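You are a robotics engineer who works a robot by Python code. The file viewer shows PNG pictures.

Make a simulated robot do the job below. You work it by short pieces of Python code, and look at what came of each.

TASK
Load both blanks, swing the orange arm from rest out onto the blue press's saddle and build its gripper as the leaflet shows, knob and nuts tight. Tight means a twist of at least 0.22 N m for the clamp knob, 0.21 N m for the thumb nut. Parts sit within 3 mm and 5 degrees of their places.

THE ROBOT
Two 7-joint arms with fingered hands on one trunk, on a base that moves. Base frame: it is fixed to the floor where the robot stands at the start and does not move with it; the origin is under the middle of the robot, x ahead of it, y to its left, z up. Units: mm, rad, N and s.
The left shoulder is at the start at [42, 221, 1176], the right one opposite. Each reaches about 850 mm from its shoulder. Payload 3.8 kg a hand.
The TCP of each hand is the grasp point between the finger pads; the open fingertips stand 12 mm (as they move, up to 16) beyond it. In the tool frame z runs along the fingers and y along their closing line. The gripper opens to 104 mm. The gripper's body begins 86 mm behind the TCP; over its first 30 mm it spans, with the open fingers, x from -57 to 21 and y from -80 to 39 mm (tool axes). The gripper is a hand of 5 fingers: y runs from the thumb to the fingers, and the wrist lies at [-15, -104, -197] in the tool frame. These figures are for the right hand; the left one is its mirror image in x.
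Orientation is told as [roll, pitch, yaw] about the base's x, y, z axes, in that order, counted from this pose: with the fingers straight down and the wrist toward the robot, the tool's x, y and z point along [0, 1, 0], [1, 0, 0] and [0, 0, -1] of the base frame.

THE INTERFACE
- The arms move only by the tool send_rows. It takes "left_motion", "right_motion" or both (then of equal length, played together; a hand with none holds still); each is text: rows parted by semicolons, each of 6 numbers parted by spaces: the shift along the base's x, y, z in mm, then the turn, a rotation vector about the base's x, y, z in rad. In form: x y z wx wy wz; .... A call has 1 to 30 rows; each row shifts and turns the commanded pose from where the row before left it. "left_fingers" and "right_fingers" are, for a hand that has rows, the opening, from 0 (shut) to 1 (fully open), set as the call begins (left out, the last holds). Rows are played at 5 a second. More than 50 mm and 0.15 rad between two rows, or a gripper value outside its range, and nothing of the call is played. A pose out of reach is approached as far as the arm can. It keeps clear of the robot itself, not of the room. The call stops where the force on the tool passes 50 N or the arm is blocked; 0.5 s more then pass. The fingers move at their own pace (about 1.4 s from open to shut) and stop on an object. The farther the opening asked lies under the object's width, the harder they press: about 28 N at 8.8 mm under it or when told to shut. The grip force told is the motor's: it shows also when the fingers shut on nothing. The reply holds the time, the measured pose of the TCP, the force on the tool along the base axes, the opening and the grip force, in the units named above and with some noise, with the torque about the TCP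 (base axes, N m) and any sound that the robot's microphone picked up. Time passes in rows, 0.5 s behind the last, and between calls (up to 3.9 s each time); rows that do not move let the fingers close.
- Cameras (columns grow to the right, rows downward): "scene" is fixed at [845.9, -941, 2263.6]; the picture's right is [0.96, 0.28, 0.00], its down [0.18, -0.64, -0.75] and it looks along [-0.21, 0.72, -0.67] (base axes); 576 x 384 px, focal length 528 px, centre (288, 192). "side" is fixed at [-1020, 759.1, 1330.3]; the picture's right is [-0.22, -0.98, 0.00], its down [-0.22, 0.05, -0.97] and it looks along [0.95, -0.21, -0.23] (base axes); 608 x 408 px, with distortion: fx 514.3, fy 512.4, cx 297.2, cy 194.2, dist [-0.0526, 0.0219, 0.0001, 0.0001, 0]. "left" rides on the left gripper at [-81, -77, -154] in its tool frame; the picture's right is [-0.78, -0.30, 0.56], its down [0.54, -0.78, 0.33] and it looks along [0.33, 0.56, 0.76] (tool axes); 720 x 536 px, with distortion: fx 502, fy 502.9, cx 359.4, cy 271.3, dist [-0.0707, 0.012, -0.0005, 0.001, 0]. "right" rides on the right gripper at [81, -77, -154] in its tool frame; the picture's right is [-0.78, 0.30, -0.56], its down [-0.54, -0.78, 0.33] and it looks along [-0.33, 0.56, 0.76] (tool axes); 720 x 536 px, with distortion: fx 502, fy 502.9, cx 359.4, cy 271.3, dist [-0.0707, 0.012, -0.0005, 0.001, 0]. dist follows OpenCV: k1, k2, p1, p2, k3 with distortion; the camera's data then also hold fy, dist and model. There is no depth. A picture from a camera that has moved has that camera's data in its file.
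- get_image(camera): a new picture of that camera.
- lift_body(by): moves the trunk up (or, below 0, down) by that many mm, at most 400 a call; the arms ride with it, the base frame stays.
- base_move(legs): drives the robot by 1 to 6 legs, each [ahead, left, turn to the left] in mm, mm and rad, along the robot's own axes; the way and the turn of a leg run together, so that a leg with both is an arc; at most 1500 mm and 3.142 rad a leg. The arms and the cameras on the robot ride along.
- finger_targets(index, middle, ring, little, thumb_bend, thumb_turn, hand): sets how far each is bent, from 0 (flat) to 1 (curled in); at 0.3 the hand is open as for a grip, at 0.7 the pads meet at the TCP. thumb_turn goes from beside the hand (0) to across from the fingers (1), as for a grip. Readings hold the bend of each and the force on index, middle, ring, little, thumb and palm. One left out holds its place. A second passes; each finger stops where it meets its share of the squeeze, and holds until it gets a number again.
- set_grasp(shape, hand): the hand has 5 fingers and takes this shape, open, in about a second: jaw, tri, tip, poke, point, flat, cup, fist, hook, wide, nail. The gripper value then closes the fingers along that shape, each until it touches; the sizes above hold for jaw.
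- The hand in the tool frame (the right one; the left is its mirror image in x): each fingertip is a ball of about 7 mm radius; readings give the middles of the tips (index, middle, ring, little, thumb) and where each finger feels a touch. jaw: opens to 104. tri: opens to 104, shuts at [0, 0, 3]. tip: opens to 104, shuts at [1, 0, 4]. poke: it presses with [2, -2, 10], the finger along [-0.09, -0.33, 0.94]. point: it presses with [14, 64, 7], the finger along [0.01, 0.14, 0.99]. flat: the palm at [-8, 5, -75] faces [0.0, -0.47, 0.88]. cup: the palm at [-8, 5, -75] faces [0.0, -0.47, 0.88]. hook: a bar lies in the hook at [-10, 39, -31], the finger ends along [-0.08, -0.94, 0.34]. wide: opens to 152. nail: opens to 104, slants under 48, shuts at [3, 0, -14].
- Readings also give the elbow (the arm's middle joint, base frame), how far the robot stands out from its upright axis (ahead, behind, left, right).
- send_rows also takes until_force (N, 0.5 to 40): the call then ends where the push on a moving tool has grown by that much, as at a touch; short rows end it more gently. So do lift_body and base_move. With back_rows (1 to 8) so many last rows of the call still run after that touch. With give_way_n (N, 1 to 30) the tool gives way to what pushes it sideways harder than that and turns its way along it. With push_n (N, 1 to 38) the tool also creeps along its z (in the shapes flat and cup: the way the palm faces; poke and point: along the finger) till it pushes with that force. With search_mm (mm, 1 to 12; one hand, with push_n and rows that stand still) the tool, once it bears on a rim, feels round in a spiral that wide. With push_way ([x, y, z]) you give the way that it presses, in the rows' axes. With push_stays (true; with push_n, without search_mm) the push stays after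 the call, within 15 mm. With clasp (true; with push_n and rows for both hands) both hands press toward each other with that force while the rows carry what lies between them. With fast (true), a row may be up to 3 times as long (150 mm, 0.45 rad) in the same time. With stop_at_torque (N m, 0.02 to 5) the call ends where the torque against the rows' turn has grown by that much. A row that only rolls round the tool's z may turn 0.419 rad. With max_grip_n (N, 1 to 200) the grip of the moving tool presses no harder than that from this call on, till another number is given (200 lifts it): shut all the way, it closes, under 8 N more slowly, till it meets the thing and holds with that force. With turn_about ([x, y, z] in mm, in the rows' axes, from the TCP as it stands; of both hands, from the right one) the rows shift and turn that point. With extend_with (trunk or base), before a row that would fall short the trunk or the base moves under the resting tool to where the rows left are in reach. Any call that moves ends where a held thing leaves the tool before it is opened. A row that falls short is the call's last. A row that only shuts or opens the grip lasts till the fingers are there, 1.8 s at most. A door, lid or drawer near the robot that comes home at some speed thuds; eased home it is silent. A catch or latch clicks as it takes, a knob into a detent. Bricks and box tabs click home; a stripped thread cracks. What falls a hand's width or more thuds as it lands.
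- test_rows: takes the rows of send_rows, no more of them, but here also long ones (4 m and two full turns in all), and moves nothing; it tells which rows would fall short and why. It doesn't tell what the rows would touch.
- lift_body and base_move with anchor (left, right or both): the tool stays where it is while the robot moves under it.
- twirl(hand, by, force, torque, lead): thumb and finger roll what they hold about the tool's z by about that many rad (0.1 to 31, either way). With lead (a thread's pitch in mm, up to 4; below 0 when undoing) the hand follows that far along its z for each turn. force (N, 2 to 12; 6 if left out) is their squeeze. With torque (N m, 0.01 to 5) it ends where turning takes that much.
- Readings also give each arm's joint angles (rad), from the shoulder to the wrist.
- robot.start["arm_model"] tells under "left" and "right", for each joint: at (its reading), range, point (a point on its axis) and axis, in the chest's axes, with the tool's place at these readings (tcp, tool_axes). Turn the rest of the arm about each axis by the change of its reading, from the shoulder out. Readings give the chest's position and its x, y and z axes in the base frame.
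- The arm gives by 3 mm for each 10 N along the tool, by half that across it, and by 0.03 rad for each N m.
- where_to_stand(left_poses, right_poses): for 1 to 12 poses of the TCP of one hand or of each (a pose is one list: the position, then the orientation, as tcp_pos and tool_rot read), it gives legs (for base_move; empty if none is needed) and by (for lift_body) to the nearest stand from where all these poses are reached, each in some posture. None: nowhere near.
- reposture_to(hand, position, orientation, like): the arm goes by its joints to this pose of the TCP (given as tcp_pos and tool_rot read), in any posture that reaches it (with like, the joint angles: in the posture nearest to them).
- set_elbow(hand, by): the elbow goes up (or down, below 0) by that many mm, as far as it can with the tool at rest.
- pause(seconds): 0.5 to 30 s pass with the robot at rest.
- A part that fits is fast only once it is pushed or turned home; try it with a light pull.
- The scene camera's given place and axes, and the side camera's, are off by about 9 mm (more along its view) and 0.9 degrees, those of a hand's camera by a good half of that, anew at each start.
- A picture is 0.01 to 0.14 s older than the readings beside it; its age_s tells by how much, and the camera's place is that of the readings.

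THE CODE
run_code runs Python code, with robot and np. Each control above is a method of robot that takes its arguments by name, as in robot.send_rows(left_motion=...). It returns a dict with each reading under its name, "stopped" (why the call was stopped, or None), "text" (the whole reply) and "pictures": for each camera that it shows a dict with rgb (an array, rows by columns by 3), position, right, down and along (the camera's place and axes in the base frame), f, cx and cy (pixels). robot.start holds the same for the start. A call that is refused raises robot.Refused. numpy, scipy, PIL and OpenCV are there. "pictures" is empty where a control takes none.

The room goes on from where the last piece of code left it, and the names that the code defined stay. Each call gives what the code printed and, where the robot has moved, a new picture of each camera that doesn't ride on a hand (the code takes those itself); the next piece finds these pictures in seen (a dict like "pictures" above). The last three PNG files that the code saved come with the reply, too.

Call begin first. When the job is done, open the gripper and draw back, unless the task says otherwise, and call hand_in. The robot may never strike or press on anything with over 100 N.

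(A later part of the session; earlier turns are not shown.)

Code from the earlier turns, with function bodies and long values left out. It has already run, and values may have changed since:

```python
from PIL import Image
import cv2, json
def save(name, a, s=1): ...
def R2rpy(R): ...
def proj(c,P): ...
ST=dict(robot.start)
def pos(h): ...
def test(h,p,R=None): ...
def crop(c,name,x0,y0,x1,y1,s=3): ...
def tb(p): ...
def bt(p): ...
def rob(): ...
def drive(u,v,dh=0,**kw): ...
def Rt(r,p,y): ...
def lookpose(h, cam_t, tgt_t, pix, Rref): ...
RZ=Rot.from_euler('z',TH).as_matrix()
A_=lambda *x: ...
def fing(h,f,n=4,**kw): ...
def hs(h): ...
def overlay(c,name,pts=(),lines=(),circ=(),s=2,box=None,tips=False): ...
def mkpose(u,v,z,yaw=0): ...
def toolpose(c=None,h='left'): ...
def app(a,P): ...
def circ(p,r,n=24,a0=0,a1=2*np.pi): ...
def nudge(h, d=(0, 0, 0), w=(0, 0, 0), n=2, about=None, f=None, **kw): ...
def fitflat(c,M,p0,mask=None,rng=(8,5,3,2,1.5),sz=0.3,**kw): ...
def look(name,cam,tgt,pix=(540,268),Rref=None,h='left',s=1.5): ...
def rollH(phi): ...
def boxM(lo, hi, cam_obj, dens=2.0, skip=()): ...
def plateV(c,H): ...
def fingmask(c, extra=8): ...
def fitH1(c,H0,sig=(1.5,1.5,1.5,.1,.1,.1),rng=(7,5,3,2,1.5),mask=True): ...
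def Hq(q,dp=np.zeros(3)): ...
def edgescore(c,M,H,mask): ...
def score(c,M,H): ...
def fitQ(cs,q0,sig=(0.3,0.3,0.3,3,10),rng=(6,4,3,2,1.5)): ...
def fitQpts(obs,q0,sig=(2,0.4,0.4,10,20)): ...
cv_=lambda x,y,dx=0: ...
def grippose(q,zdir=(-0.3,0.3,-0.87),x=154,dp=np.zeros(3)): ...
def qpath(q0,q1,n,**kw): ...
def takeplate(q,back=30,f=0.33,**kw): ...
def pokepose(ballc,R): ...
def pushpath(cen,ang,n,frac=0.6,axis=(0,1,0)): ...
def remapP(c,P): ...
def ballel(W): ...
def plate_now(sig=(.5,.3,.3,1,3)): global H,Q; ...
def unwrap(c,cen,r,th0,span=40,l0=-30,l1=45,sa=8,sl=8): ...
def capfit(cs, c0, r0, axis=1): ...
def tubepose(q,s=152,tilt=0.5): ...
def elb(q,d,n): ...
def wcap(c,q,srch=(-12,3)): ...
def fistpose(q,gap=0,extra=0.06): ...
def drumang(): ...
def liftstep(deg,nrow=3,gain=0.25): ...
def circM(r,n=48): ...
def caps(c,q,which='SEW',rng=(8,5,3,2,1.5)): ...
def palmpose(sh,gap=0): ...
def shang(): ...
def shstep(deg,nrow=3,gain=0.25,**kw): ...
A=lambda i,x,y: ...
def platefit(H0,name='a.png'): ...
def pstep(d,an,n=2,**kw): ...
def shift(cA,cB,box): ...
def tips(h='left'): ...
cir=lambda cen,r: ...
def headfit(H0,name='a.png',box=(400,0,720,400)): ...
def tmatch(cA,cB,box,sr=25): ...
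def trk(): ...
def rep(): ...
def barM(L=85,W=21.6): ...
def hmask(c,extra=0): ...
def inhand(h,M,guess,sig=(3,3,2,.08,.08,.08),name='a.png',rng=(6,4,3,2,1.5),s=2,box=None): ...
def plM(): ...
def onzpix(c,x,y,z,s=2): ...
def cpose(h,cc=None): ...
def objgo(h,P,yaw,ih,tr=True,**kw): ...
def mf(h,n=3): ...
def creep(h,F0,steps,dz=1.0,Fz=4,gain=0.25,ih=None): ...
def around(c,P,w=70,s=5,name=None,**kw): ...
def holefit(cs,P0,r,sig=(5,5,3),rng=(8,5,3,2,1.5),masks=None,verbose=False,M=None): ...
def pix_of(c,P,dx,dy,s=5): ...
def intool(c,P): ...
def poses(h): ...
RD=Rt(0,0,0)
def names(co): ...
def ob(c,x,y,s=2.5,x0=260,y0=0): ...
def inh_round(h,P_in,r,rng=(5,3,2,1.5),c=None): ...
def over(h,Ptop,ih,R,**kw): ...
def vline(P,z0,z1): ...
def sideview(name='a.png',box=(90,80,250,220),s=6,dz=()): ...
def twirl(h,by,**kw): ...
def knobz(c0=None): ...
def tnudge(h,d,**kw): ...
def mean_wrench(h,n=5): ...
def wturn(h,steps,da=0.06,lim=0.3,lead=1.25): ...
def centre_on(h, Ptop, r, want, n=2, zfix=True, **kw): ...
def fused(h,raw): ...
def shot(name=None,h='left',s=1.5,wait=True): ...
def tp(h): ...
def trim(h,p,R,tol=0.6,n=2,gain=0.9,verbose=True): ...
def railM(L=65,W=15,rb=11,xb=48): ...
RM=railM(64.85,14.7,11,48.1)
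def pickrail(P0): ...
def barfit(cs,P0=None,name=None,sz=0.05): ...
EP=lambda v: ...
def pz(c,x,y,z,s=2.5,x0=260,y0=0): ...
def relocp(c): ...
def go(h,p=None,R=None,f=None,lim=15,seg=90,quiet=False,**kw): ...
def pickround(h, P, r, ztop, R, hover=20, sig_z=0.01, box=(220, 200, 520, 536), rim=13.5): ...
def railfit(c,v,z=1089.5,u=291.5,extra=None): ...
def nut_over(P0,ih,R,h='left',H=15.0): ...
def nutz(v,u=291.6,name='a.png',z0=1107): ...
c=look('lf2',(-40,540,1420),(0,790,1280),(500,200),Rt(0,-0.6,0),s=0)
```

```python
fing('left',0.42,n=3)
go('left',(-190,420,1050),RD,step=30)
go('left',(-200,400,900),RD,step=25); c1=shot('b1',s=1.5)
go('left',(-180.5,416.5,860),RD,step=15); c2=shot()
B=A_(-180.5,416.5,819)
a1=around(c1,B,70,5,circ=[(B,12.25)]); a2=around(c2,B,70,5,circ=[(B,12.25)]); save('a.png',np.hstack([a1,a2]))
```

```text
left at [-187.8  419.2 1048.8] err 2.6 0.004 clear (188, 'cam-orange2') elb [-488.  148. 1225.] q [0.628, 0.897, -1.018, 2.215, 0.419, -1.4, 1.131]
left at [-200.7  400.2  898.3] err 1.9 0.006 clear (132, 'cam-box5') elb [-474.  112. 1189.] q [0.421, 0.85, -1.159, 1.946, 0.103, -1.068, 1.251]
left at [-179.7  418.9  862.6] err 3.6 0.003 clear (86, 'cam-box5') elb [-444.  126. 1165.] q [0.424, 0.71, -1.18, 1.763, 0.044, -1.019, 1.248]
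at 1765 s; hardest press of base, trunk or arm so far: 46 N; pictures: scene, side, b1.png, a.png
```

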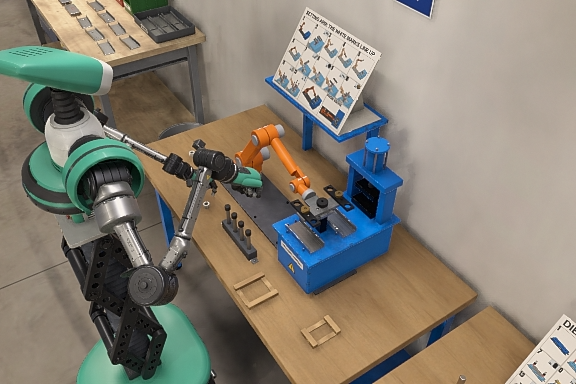

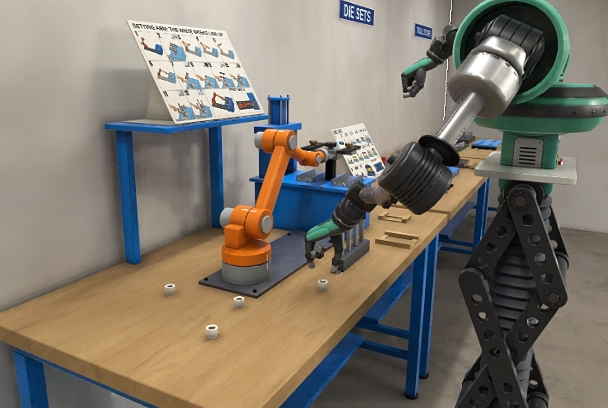

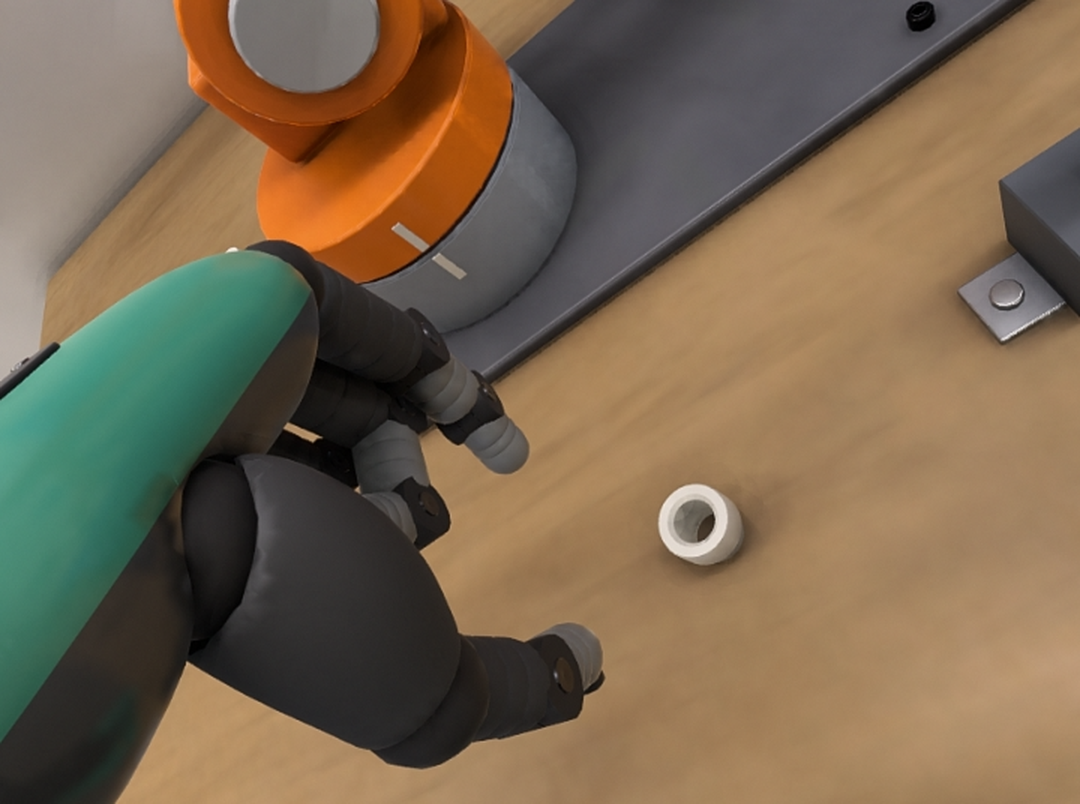

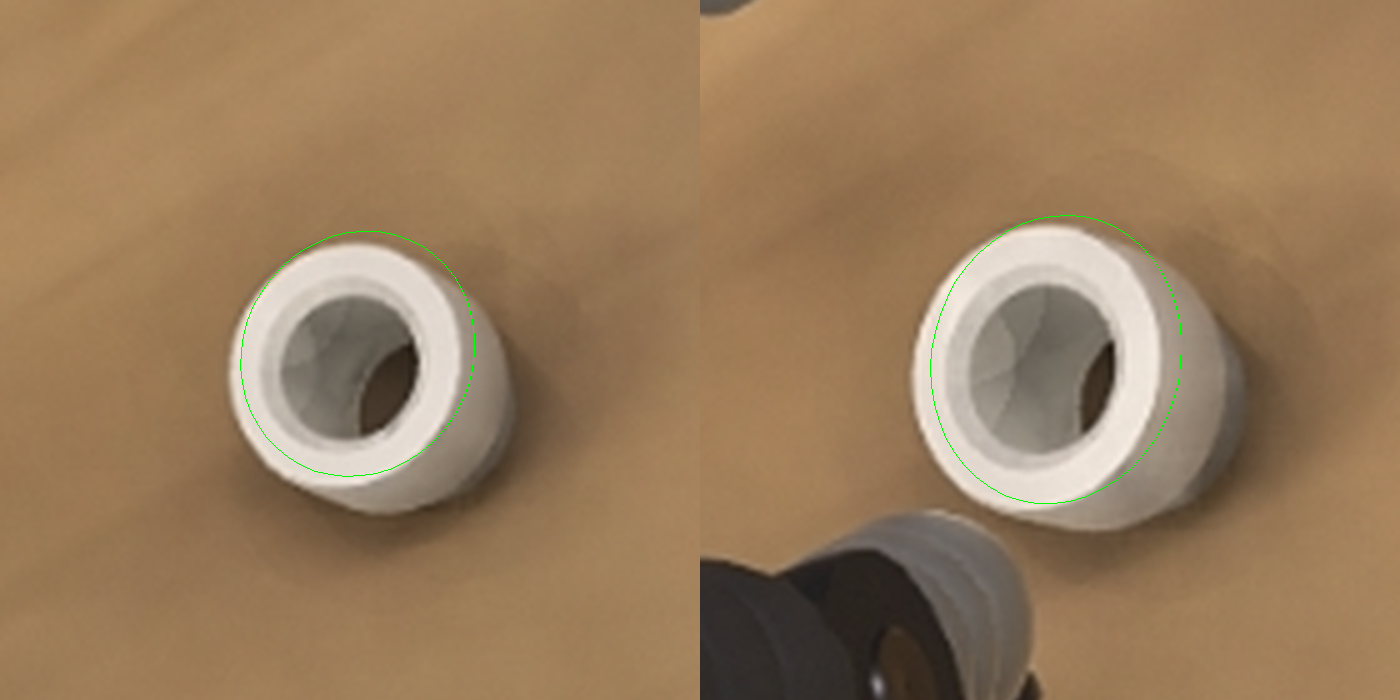

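```python
go('left',(-240,450,860),RD,step=15); c3=shot()
P=holefit([c1,c2,c3],B+A_(-2,0,0),12.0,sig=(5,5,5),verbose=True)
for r_ in (11.6,11.8,12,12.2,12.4): 
    print(r_,end=' '); holefit([c1,c2,c3],P,r_,sig=(5,5,5),rng=(2,1.5),verbose=True)
ims=[]
for c in (c2,c3):
    Pc=holefit([c],P,12.0,sig=(5,5,.01),rng=(3,2,1.5))
    ims.append(around(c,Pc,50,7,circ=[(Pc,12),(Pc,8.7),(Pc-A_(0,0,1.5),7.2),(Pc-A_(0,0,11),12),(A_(Pc[0],Pc[1],800.5),9.5),(A_(Pc[0],Pc[1],800.5),7.2)]))
save('a.png',np.hstack(ims)); print(P)
```

```text
left at [-239.6  448.6  860.2] err 1.5 0.006 clear (112, 'cam-box5') elb [-470.  126. 1189.] q [0.478, 0.808, -1.164, 1.682, 0.171, -0.871, 1.169]
fit pos [-181.89  415.43  820.72] rpy(deg) [0. 0. 0.] n 92 / 96 med 0.28
11.6 fit pos [-181.25  414.91  822.67] rpy(deg) [ 0.  0. -0.] n 75 / 96 med 0.46
11.8 fit pos [-181.57  415.22  821.63] rpy(deg) [ 0.  0. -0.] n 85 / 96 med 0.48
12 fit pos [-181.89  415.44  820.66] rpy(deg) [0. 0. 0.] n 92 / 96 med 0.27
12.2 fit pos [-182.12  415.76  819.78] rpy(deg) [-0. -0. -0.] n 91 / 96 med 0.29
12.4 fit pos [-182.39  416.15  818.94] rpy(deg) [-0. -0. -0.] n 79 / 96 med 0.45
[-181.888  415.428  820.717]
at 1767 s; hardest press of base, trunk or arm so far: 46 N; pictures: scene, side, a.png
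```

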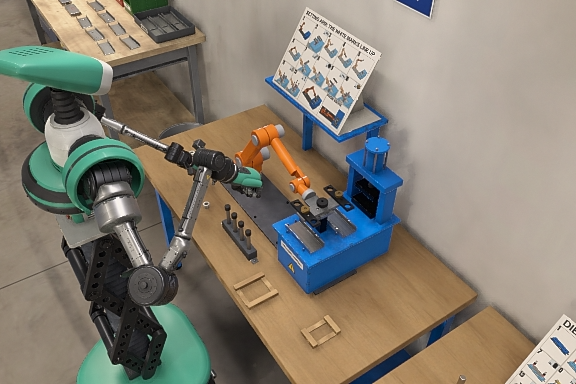

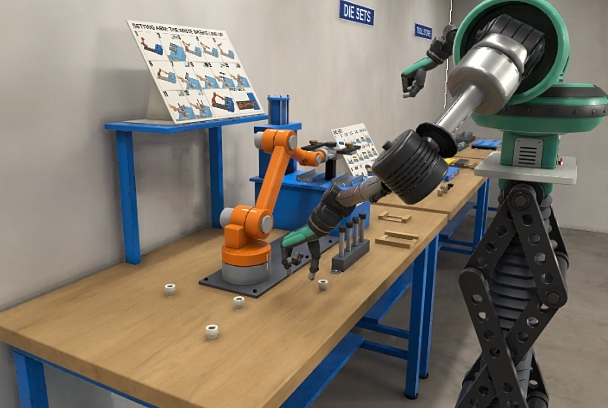

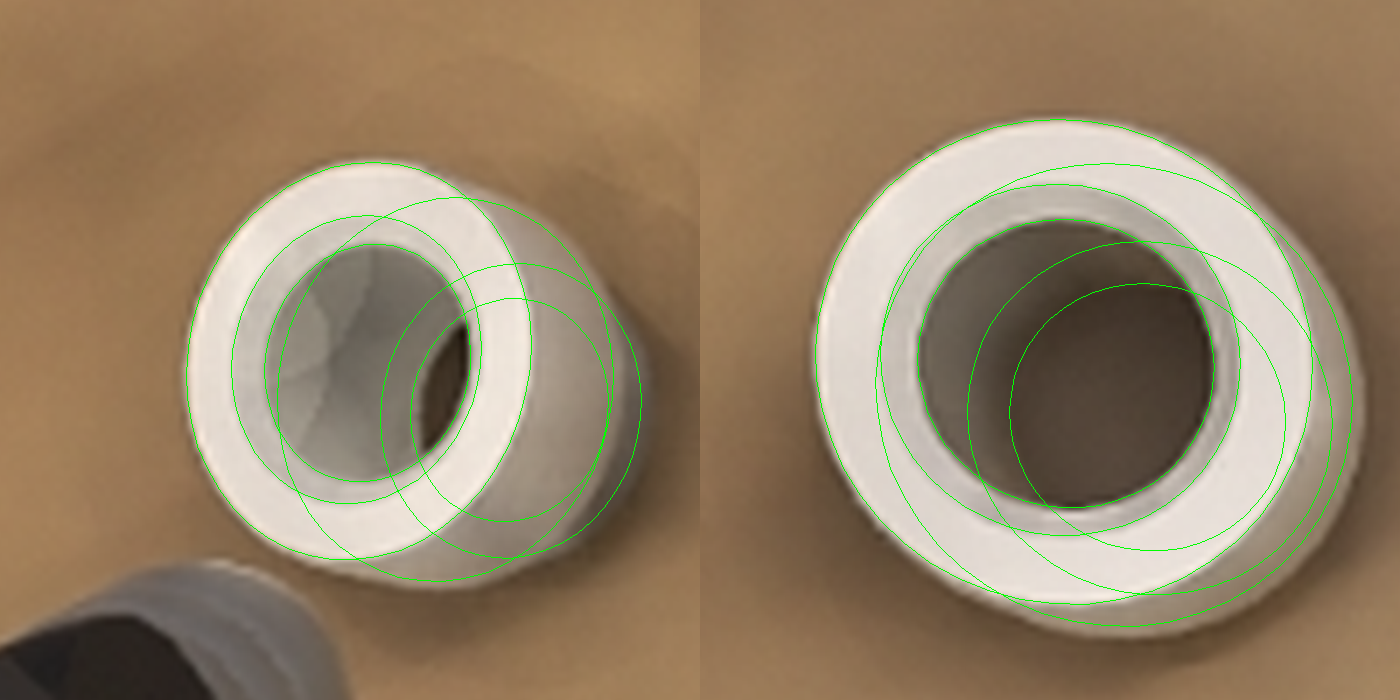

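```python
print(RM[:,:3].min(0),RM[:,:3].max(0))
B=A_(-181.9,415.4,821.0)
go('left',B+A_(0,0,40),RD,step=15,quiet=True)
P,it=pickround('left',B,12.0,-1.0,RD,rim=12.5)
```

```text
[-64.85 -14.7    0.  ] [64.85 14.7   0.  ]
[-181.4  414.7  821. ] [  0.8  -1.2 -21.2]
left p [-182.1  415.3  820.7] F [-0.8  0.1 -0.5] M [-0.04 -0.    0.02] w 41.9 g 0.1 ff [0.1, 0.1, 0.0, 0.1, 0.0, 0.0] stop None
[-182.3  415.3  821. ] in tool [ 0.1  0.  -0.2]
at 1774 s; hardest press of base, trunk or arm so far: 46 N; pictures: scene, side, a.png
```

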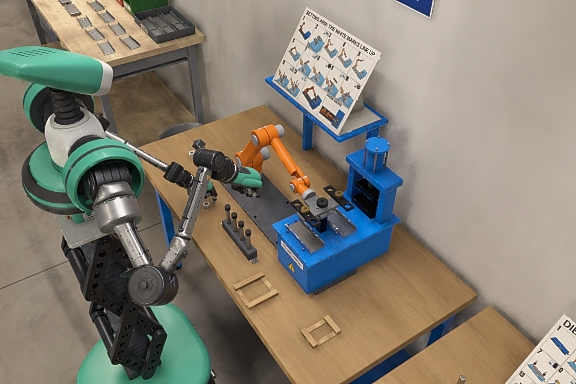

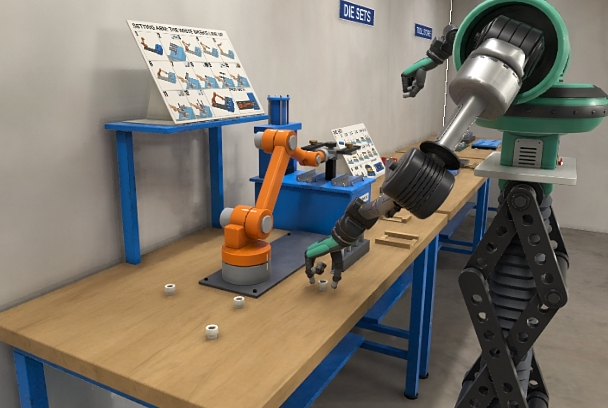

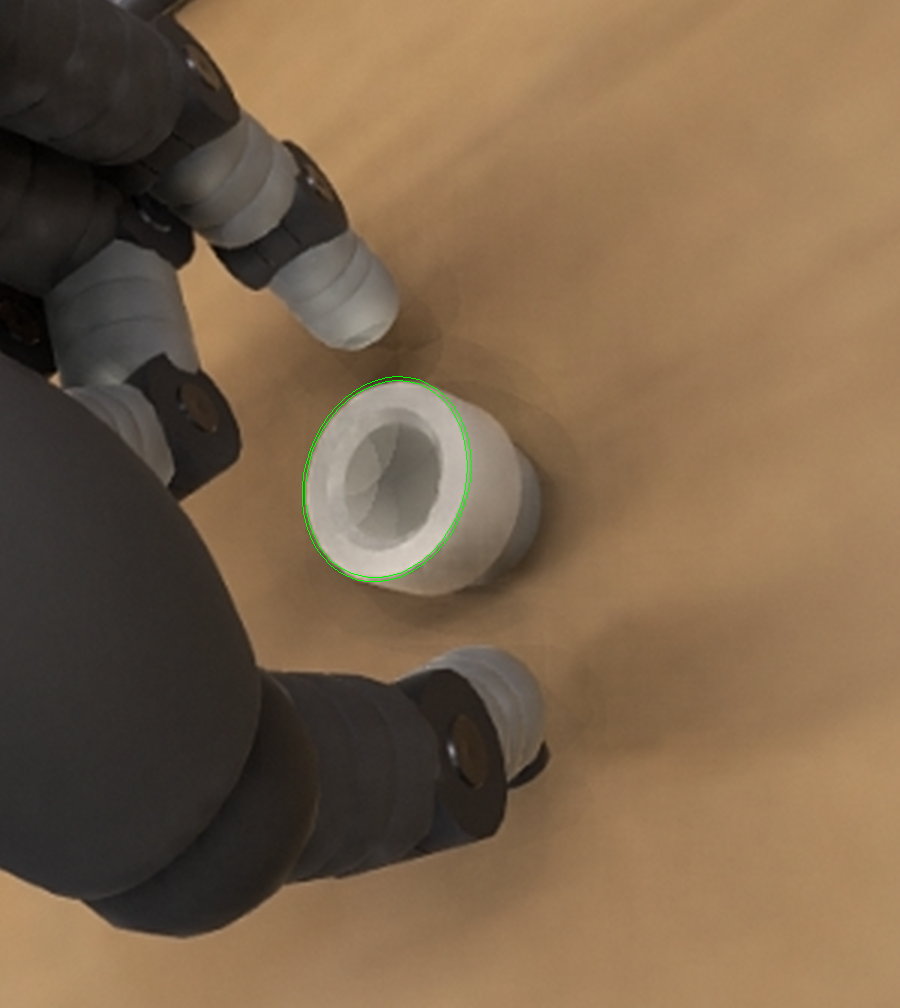

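```python
tnudge('left',it-A_(0,0,-1.2))
fing('left',0.0,n=8,max_grip_n=3); hs('left'); fing('left',0.0,n=3,max_grip_n=8); hs('left'); print(ST['left_fingertips'])
r=nudge('left',(0,0,40),n=6); hs('left')
ih,P,c=inh_round('left',A_(0,0,-1.2),12.0); print(ih.round(2))
Rtool=toolpose(c)[0]
BM=np.vstack([circ((0,0,0),12,32),circ((0,0,-1.5),7.2,24)])
around(c,P,60,7,'a.png',circ=[(P,12),(P,8.7),(P-A_(0,0,1.5),7.2),(P-A_(0,0,12),12.5),(P-A_(0,0,21),10)]);
```

```text
left p [-180.7  415.7  819.2] F [-0.2  0.9 -0.1] M [ 0.02  0.02 -0.05] w 20.1 g 2.9 ff [2.7, 0.0, 0.1, 0.0, 2.8, 0.0] stop None
left p [-180.8  415.8  819.2] F [0.4 0.5 0.2] M [ 0.    0.01 -0.01] w 17.5 g 8.3 ff [7.8, 0.0, 0.0, 0.0, 7.7, 0.1] stop None
[[-1.4, 14.8, 4.7], [7.5, -3.5, -58.3], [25.4, -4.9, -65.4], [37.0, -4.6, -69.8], [-0.2, -19.4, 3.7]]
left p [-181.8  414.7  858.7] F [-1.3 -0.3 -0.2] M [ 0.01 -0.03  0.03] w 17.5 g 8.3 ff [7.7, 0.0, 0.1, 0.1, 7.8, 0.1] stop None
[ 1.07 -1.03 -1.2 ]
at 1780 s; hardest press of base, trunk or arm so far: 46 N; pictures: scene, side, a.png
```

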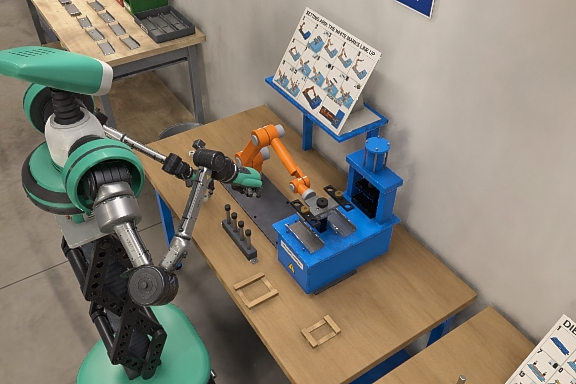

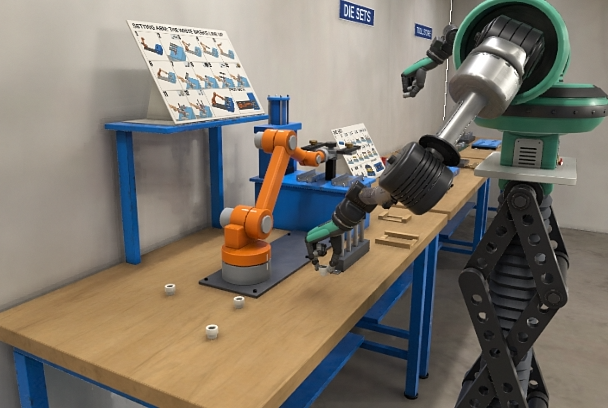

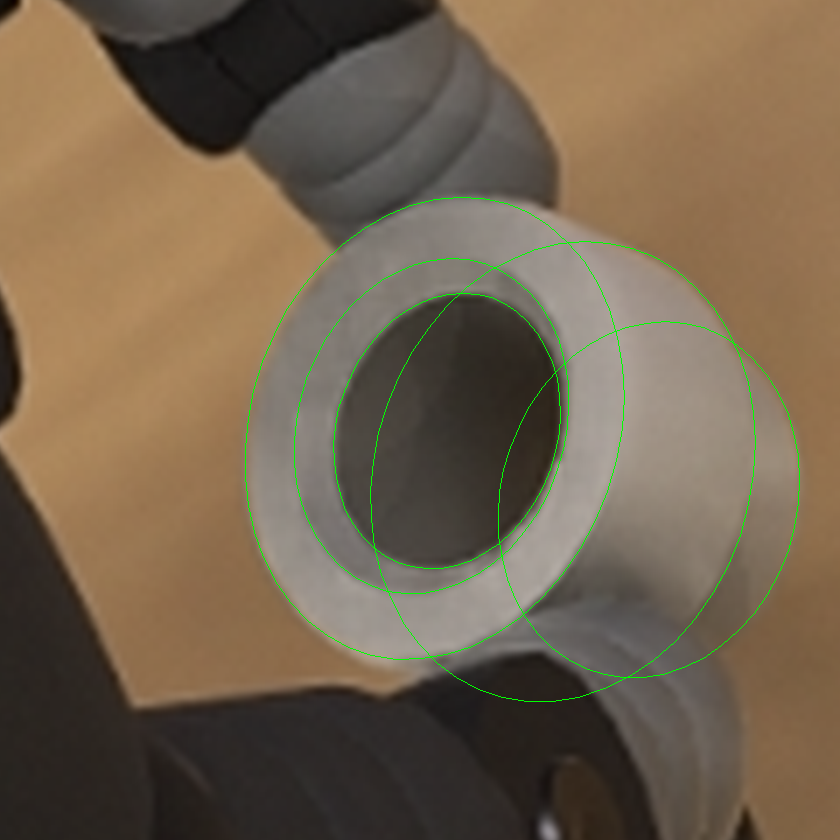

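```python
def carry():
    b=rob()[0]; p=tb(pos('left'))
    if p[2]<1050: go('left',(p[0],min(p[1],430) if p[1]<450 else p[1],1050),RD,step=25,quiet=True)
    go('left',(b[0]-240,b[1]+420,1240),RD,step=25,quiet=True)
def topress():
    b=rob()[0]
    if b[1]>15: drive(b[0],10)
    r=drive(368,10); assert not r['stopped']; r=drive(368,33); assert not r['stopped']; hs('left')
carry(); topress()
go('left',(240,600,1240),RD,step=25,quiet=True)
go('left',(243.3,686,1150),RD,step=15)
c=shot(); po=railfit(c,686,extra=(A_(291.5,686,1103),45))
ih,Pb,c=inh_round('left',ih,12.0,c=c); print(ih.round(2))
Hh=app(po,[(-48.1,0,0)])[0]; print(Hh)
overlay(c,'a.png',circ=[(Hh,11),(app(po,[(48.1,0,0)])[0],11),(Pb,12)],s=2);
```

```text
drive (array([369.338,   8.023]), np.float64(-0.00533866885122436)) None
drive (array([366.939,  35.902]), np.float64(-0.003338668851224358)) None
left p [ 128.3  456.6 1239.3] F [-1.   1.   0.4] M [-0.03  0.    0.02] w 18.2 g 7.9 ff [7.6, 0.0, 0.0, 0.0, 7.3, 0.0] stop None
left at [ 245.2  684.7 1149.8] err 2.3 0.004 clear (128, 'wrist-box3') elb [  60.  306. 1278.] q [1.161, 0.387, -0.96, 1.21, 0.66, -1.299, 0.642]
fit pos [ 292.24  686.12 1089.5 ] rpy(deg) [-0.04  0.   -0.24] n 187 / 276 med 0.24
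[ 1.26 -1.27 -1.2 ]
[ 244.138  686.32  1089.503]
at 1798 s; hardest press of base, trunk or arm so far: 46 N; pictures: scene, side, a.png
```

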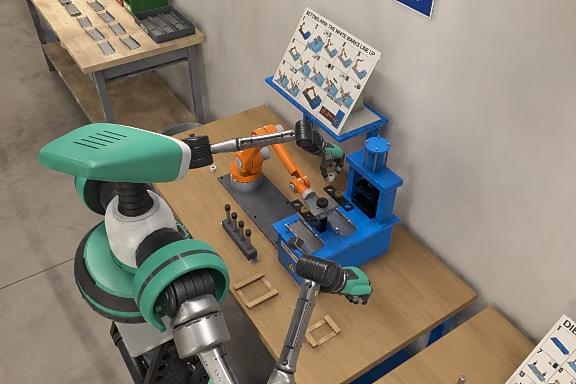

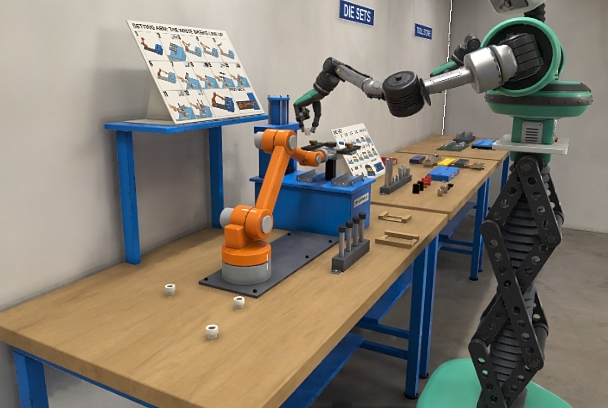

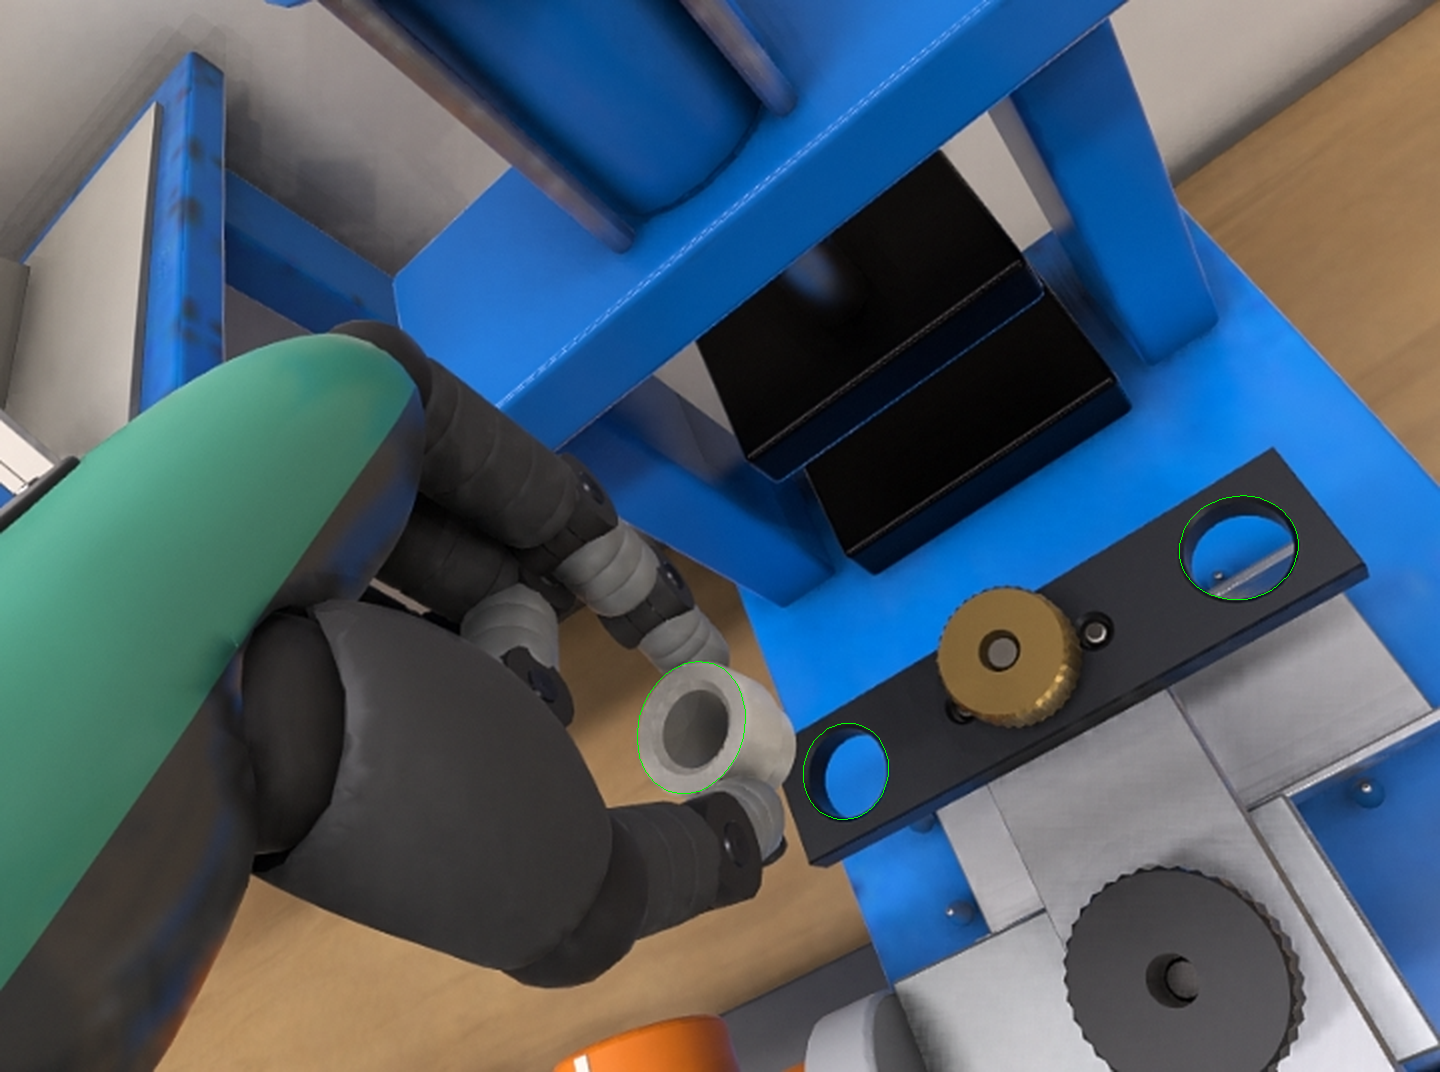

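```python
def rmask(c,v,Pb,rb=45):
    m=hmask(c)
    for P_,r_ in [(A_(291.7,v,1103),50)]+[(Pb-A_(0,0,dz),rb) for dz in (0,10,20)]:
        x,y=proj(c,bt(P_))[0]; cv2.circle(m,(int(x),int(y)),int(r_),0,-1)
    return m
def bush_align(v,side,ih,hgt,n=2,name='a.png'):
    for i in range(n+1):
        c=shot(); ih,Pb,c=inh_round('left',ih,12.0,rng=(3,2,1.5),c=c)
        po=fitflat(c,RM,mkpose(291.8,v,1089.5),rmask(c,v,Pb,36),rng=(7,5,3,2,1.5),sz=0.03)
        Hh=app(po,[(48.1*side,0,0)])[0]; e=Hh+A_(0,0,hgt)-Pb; print('hole',Hh.round(1),'bush',Pb.round(1),'e',e.round(1),'ih',ih.round(1))
        if (np.linalg.norm(e[:2])<0.6 and abs(e[2])<2) or i==n: break
        r=nudge('left',e,n=max(1,int(np.linalg.norm(e)/8))); assert not r['stopped']
    around(c,Pb-A_(0,0,15),110,4,name,circ=[(Hh,11),(Pb,12),(Pb-A_(0,0,21),10)],lines=[app(po,[(-64.85,-14.7,0),(64.85,-14.7,0),(64.85,14.7,0),(-64.85,14.7,0),(-64.85,-14.7,0)])])
    return ih,Hh,e
ih,Hh,e=bush_align(686,-1,ih,28,n=3)
```

```text
fit pos [ 292.29  686.12 1089.5 ] rpy(deg) [-0.03 -0.   -0.26] n 164 / 276 med 0.23
hole [ 244.2  686.3 1089.5] bush [ 244.1  683.8 1152. ] e [  0.    2.6 -34.5] ih [ 1.3 -1.3 -1.2]
fit pos [ 291.92  685.97 1089.49] rpy(deg) [-0.04 -0.01  0.01] n 146 / 276 med 0.28
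hole [ 243.8  686.  1089.5] bush [ 243.8  686.7 1116.8] e [ 0.  -0.7  0.7] ih [ 1.3 -1.3 -1.2]
fit pos [ 291.9   686.2  1089.49] rpy(deg) [-0.04 -0.01 -0.16] n 142 / 276 med 0.22
hole [ 243.8  686.3 1089.5] bush [ 243.6  686.8 1117.1] e [ 0.2 -0.5  0.4] ih [ 1.3 -1.3 -1.2]
at 1801 s; hardest press of base, trunk or arm so far: 46 N; pictures: scene, side, a.png
```

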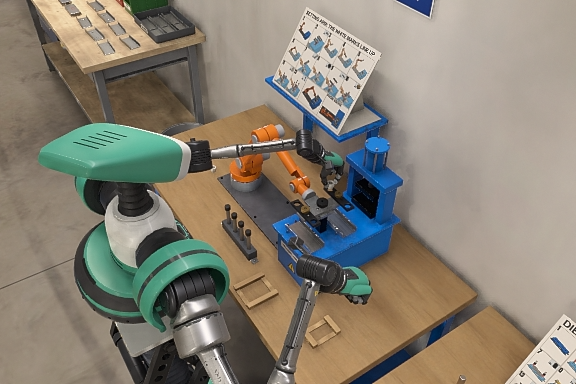

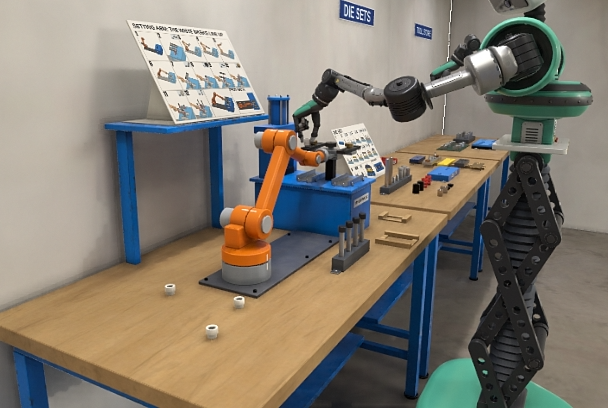

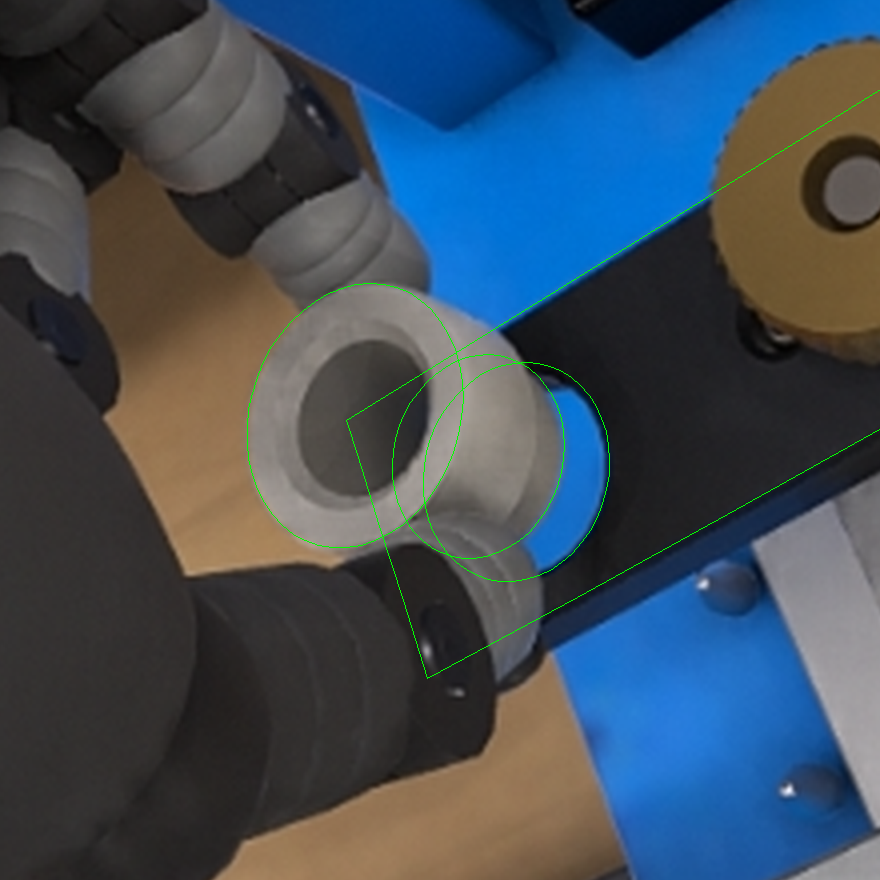

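```python
nudge('left',(e[0]*0.7,e[1]*0.7,-3),n=2); F0=mf('left',6); print(F0.round(2))
F_=creep('left',F0,14,dz=1.2,Fz=2.0,ih=(np.eye(3),ih))
c=shot(); ih2,Pb,c=inh_round('left',ih,12.0,c=c); print(ih2.round(1),Pb.round(1))
around(c,Pb-A_(0,0,15),110,4,'a.png',circ=[(Hh,12.5),(Pb,12)]);
```

```text
[ 0.15  0.13 -0.18]
[ 243.1  684.3 1113.3] F [ 0.3 -0.7 -0.1] M [-0.01  0.    0.01] [7.8, 0.0, 0.1, 0.0, 7.5, 0.1] None
[ 242.8  685.  1113. ] F [-0.1 -0.4  0.1] M [-0.   -0.03  0.01] [7.9, 0.0, 0.1, 0.1, 7.5, 0.0] None
[ 243.9  684.4 1110.9] F [-0.1 -0.2  0.1] M [-0.01  0.01  0.  ] [8.0, 0.0, 0.1, 0.0, 7.8, 0.0] None
[ 243.8  683.9 1109.9] F [-0.4 -0.6  0. ] M [-0.02 -0.01  0.  ] [7.0, 0.0, 0.0, 0.0, 7.0, 0.0] None
[ 243.6  684.  1109.5] F [-0.3 -0.1  0.2] M [-0.   -0.01  0.01] [7.0, 0.0, 0.0, 0.1, 6.9, 0.0] None
[ 243.2  685.  1108.1] F [0.5 1.3 1.4] M [0.   0.   0.05] [8.5, 0.1, 0.0, 0.0, 6.7, 0.0] None
[ 243.1  685.1 1107.6] F [0.8 0.6 2.2] M [-0.01  0.    0.  ] [8.2, 0.0, 0.0, 0.1, 7.1, 0.0] None
[ 2.5 -0.1 -1.2] [ 241.8  686.2 1107.6]
at 1811 s; hardest press of base, trunk or arm so far: 46 N; pictures: scene, side, a.png
```

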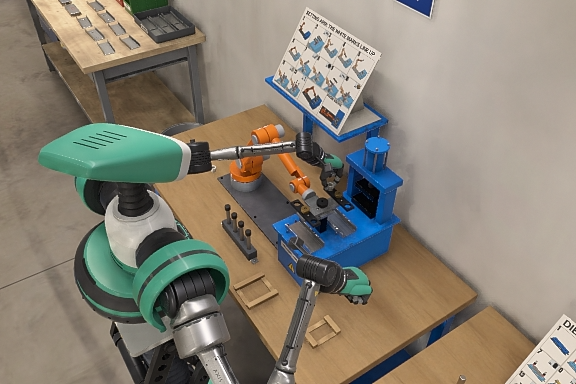

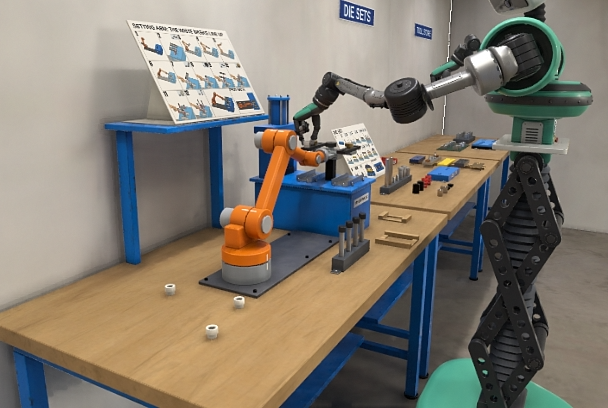

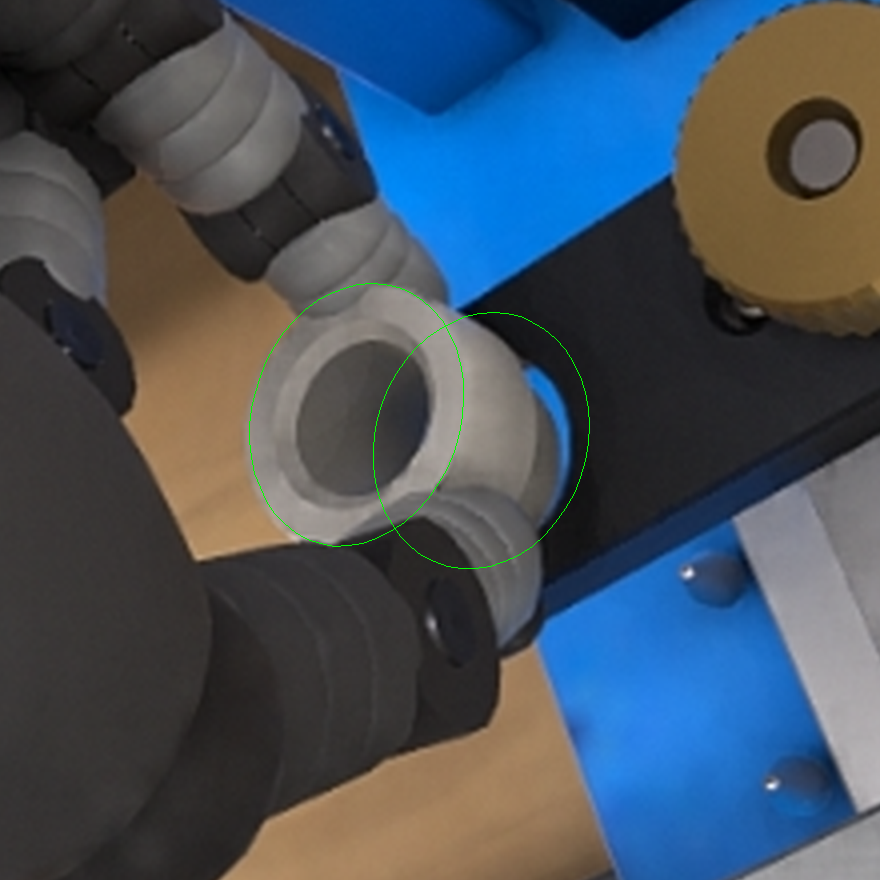

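```python
hs('left'); print(ST['left_fingertips']); print({k:v for k,v in ST.items() if k.startswith('left') and 'touch' in k.lower()}); print([k for k in ST if k.startswith('left')])
po=fitflat(c,RM,mkpose(291.8,686,1089.5),rmask(c,686,Pb,36),rng=(7,5,3,2,1.5),sz=0.03); Hh=app(po,[(-48.1,0,0)])[0]; print(Hh)
a1=around(c,Pb-A_(0,0,10),55,7); a2=around(c,Pb-A_(0,0,10),55,7,circ=[(Hh,11),(Pb,12),(Pb-A_(0,0,12),12.5),(Pb-A_(0,0,21),10)],tips=True); save('a.png',np.hstack([a1,a2]))
```

```text
left p [ 243.4  687.1 1106.8] F [1.1 1.6 2.9] M [ 0.02 -0.01  0.  ] w 17.1 g 8.3 ff [8.2, 0.0, 0.1, 0.0, 7.2, 0.0] stop None
[[-0.9, 12.6, 3.6], [7.5, -3.5, -58.3], [25.1, -3.5, -64.9], [37.0, -4.6, -69.8], [0.1, -15.6, 1.6]]
{'left_touch': [[0.5, 11.1, 4.5], None, None, None, [-0.1, -14.0, 1.9]]}
['left_tcp_pos', 'left_tool_rot', 'left_force', 'left_moment', 'left_width', 'left_grasp_force', 'left_shape', 'left_bend', 'left_finger forces', 'left_fingertips', 'left_joint angles', 'left_elbow', "left joints allow a turn about the tool's z of", 'left hand out of reach, approached as far as the arm can', 'left_mean force', 'left_touch']
fit pos [ 290.99  685.19 1089.5 ] rpy(deg) [-0.03 -0.    0.37] n 149 / 276 med 0.47
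[ 242.893  684.877 1089.497]
at 1811 s; hardest press of base, trunk or arm so far: 46 N; pictures: a.png
```

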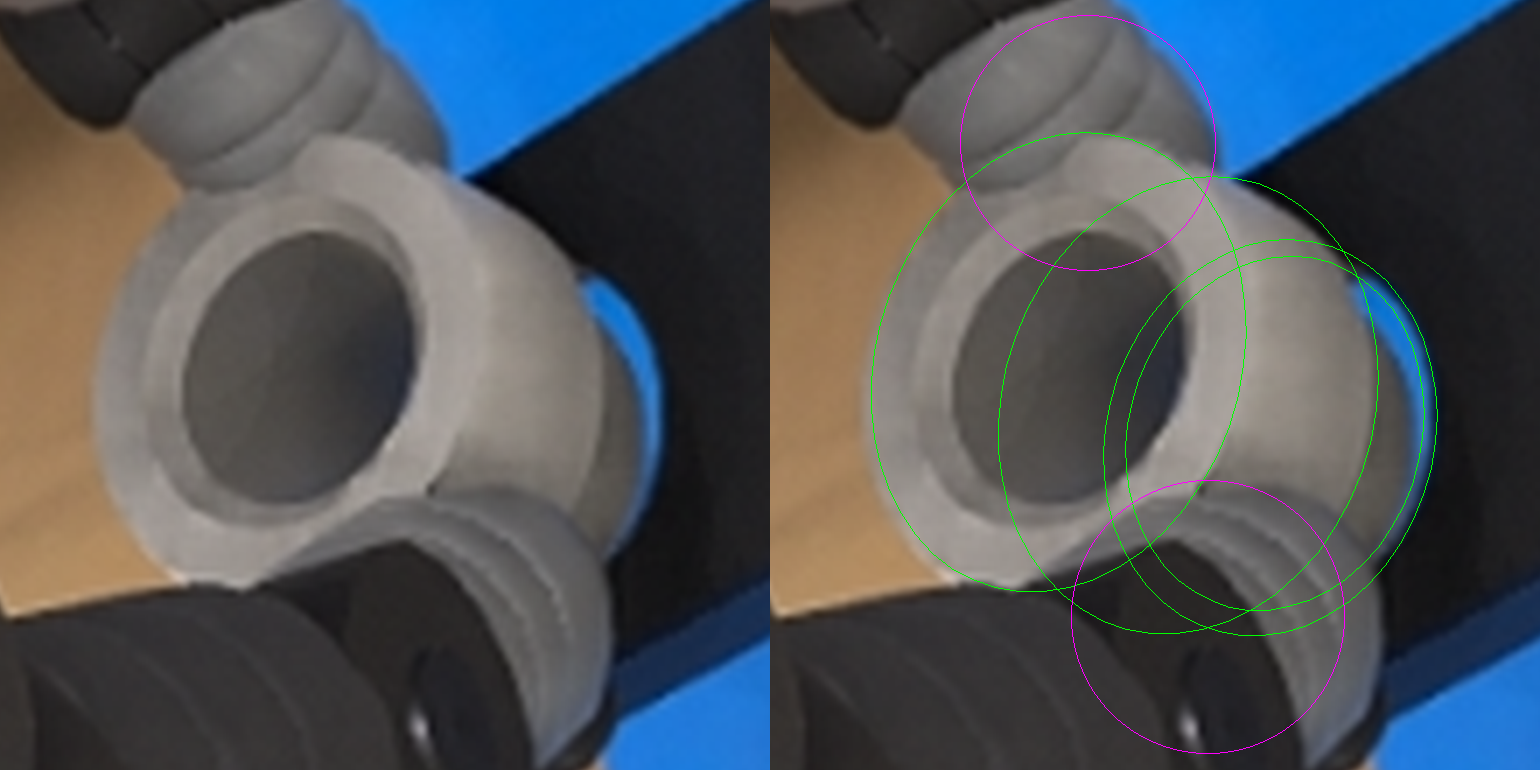

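```python
nudge('left',(0.9,0.4,1.0),n=1); fing('left',0.0,n=5,max_grip_n=4); hs('left'); print(ST['left_fingertips'],ST['left_touch'],mf('left',5)-F0)
c=shot(); ih2,Pb,c=inh_round('left',ih,12.0,c=c); print(ih2.round(1),Pb.round(1))
po=fitflat(c,RM,mkpose(291.8,686,1089.5),rmask(c,686,Pb,36),rng=(7,5,3,2,1.5),sz=0.03); Hh=app(po,[(-48.1,0,0)])[0]; print(Hh)
a1=around(c,Pb-A_(0,0,10),55,7); a2=around(c,Pb-A_(0,0,10),55,7,circ=[(Hh,11),(Pb,12),(Pb-A_(0,0,12),12.5),(Pb-A_(0,0,21),10)],tips=True); save('a.png',np.hstack([a1,a2]))
```

```text
left p [ 244.4  686.4 1106.4] F [0.8 0.6 1.5] M [ 0.03 -0.01 -0.03] w 15.2 g 3.7 ff [4.3, 0.1, 0.0, 0.1, 3.6, 0.0] stop None
[[-0.9, 12.6, 3.6], [8.0, -2.9, -55.7], [24.8, -5.3, -63.5], [36.4, -5.6, -67.9], [0.7, -16.9, 3.0]] [[-0.1, 10.0, 3.9], None, None, None, [-0.2, -13.8, 2.7]] [0.551 0.479 1.89 ]
[ 2.9 -0.8 -1.2] [ 242.2  685.8 1108.2]
fit pos [ 291.32  685.42 1089.49] rpy(deg) [-0.04 -0.01  0.27] n 147 / 276 med 0.33
[ 243.218  685.195 1089.484]
at 1814 s; hardest press of base, trunk or arm so far: 46 N; pictures: scene, side, a.png
```

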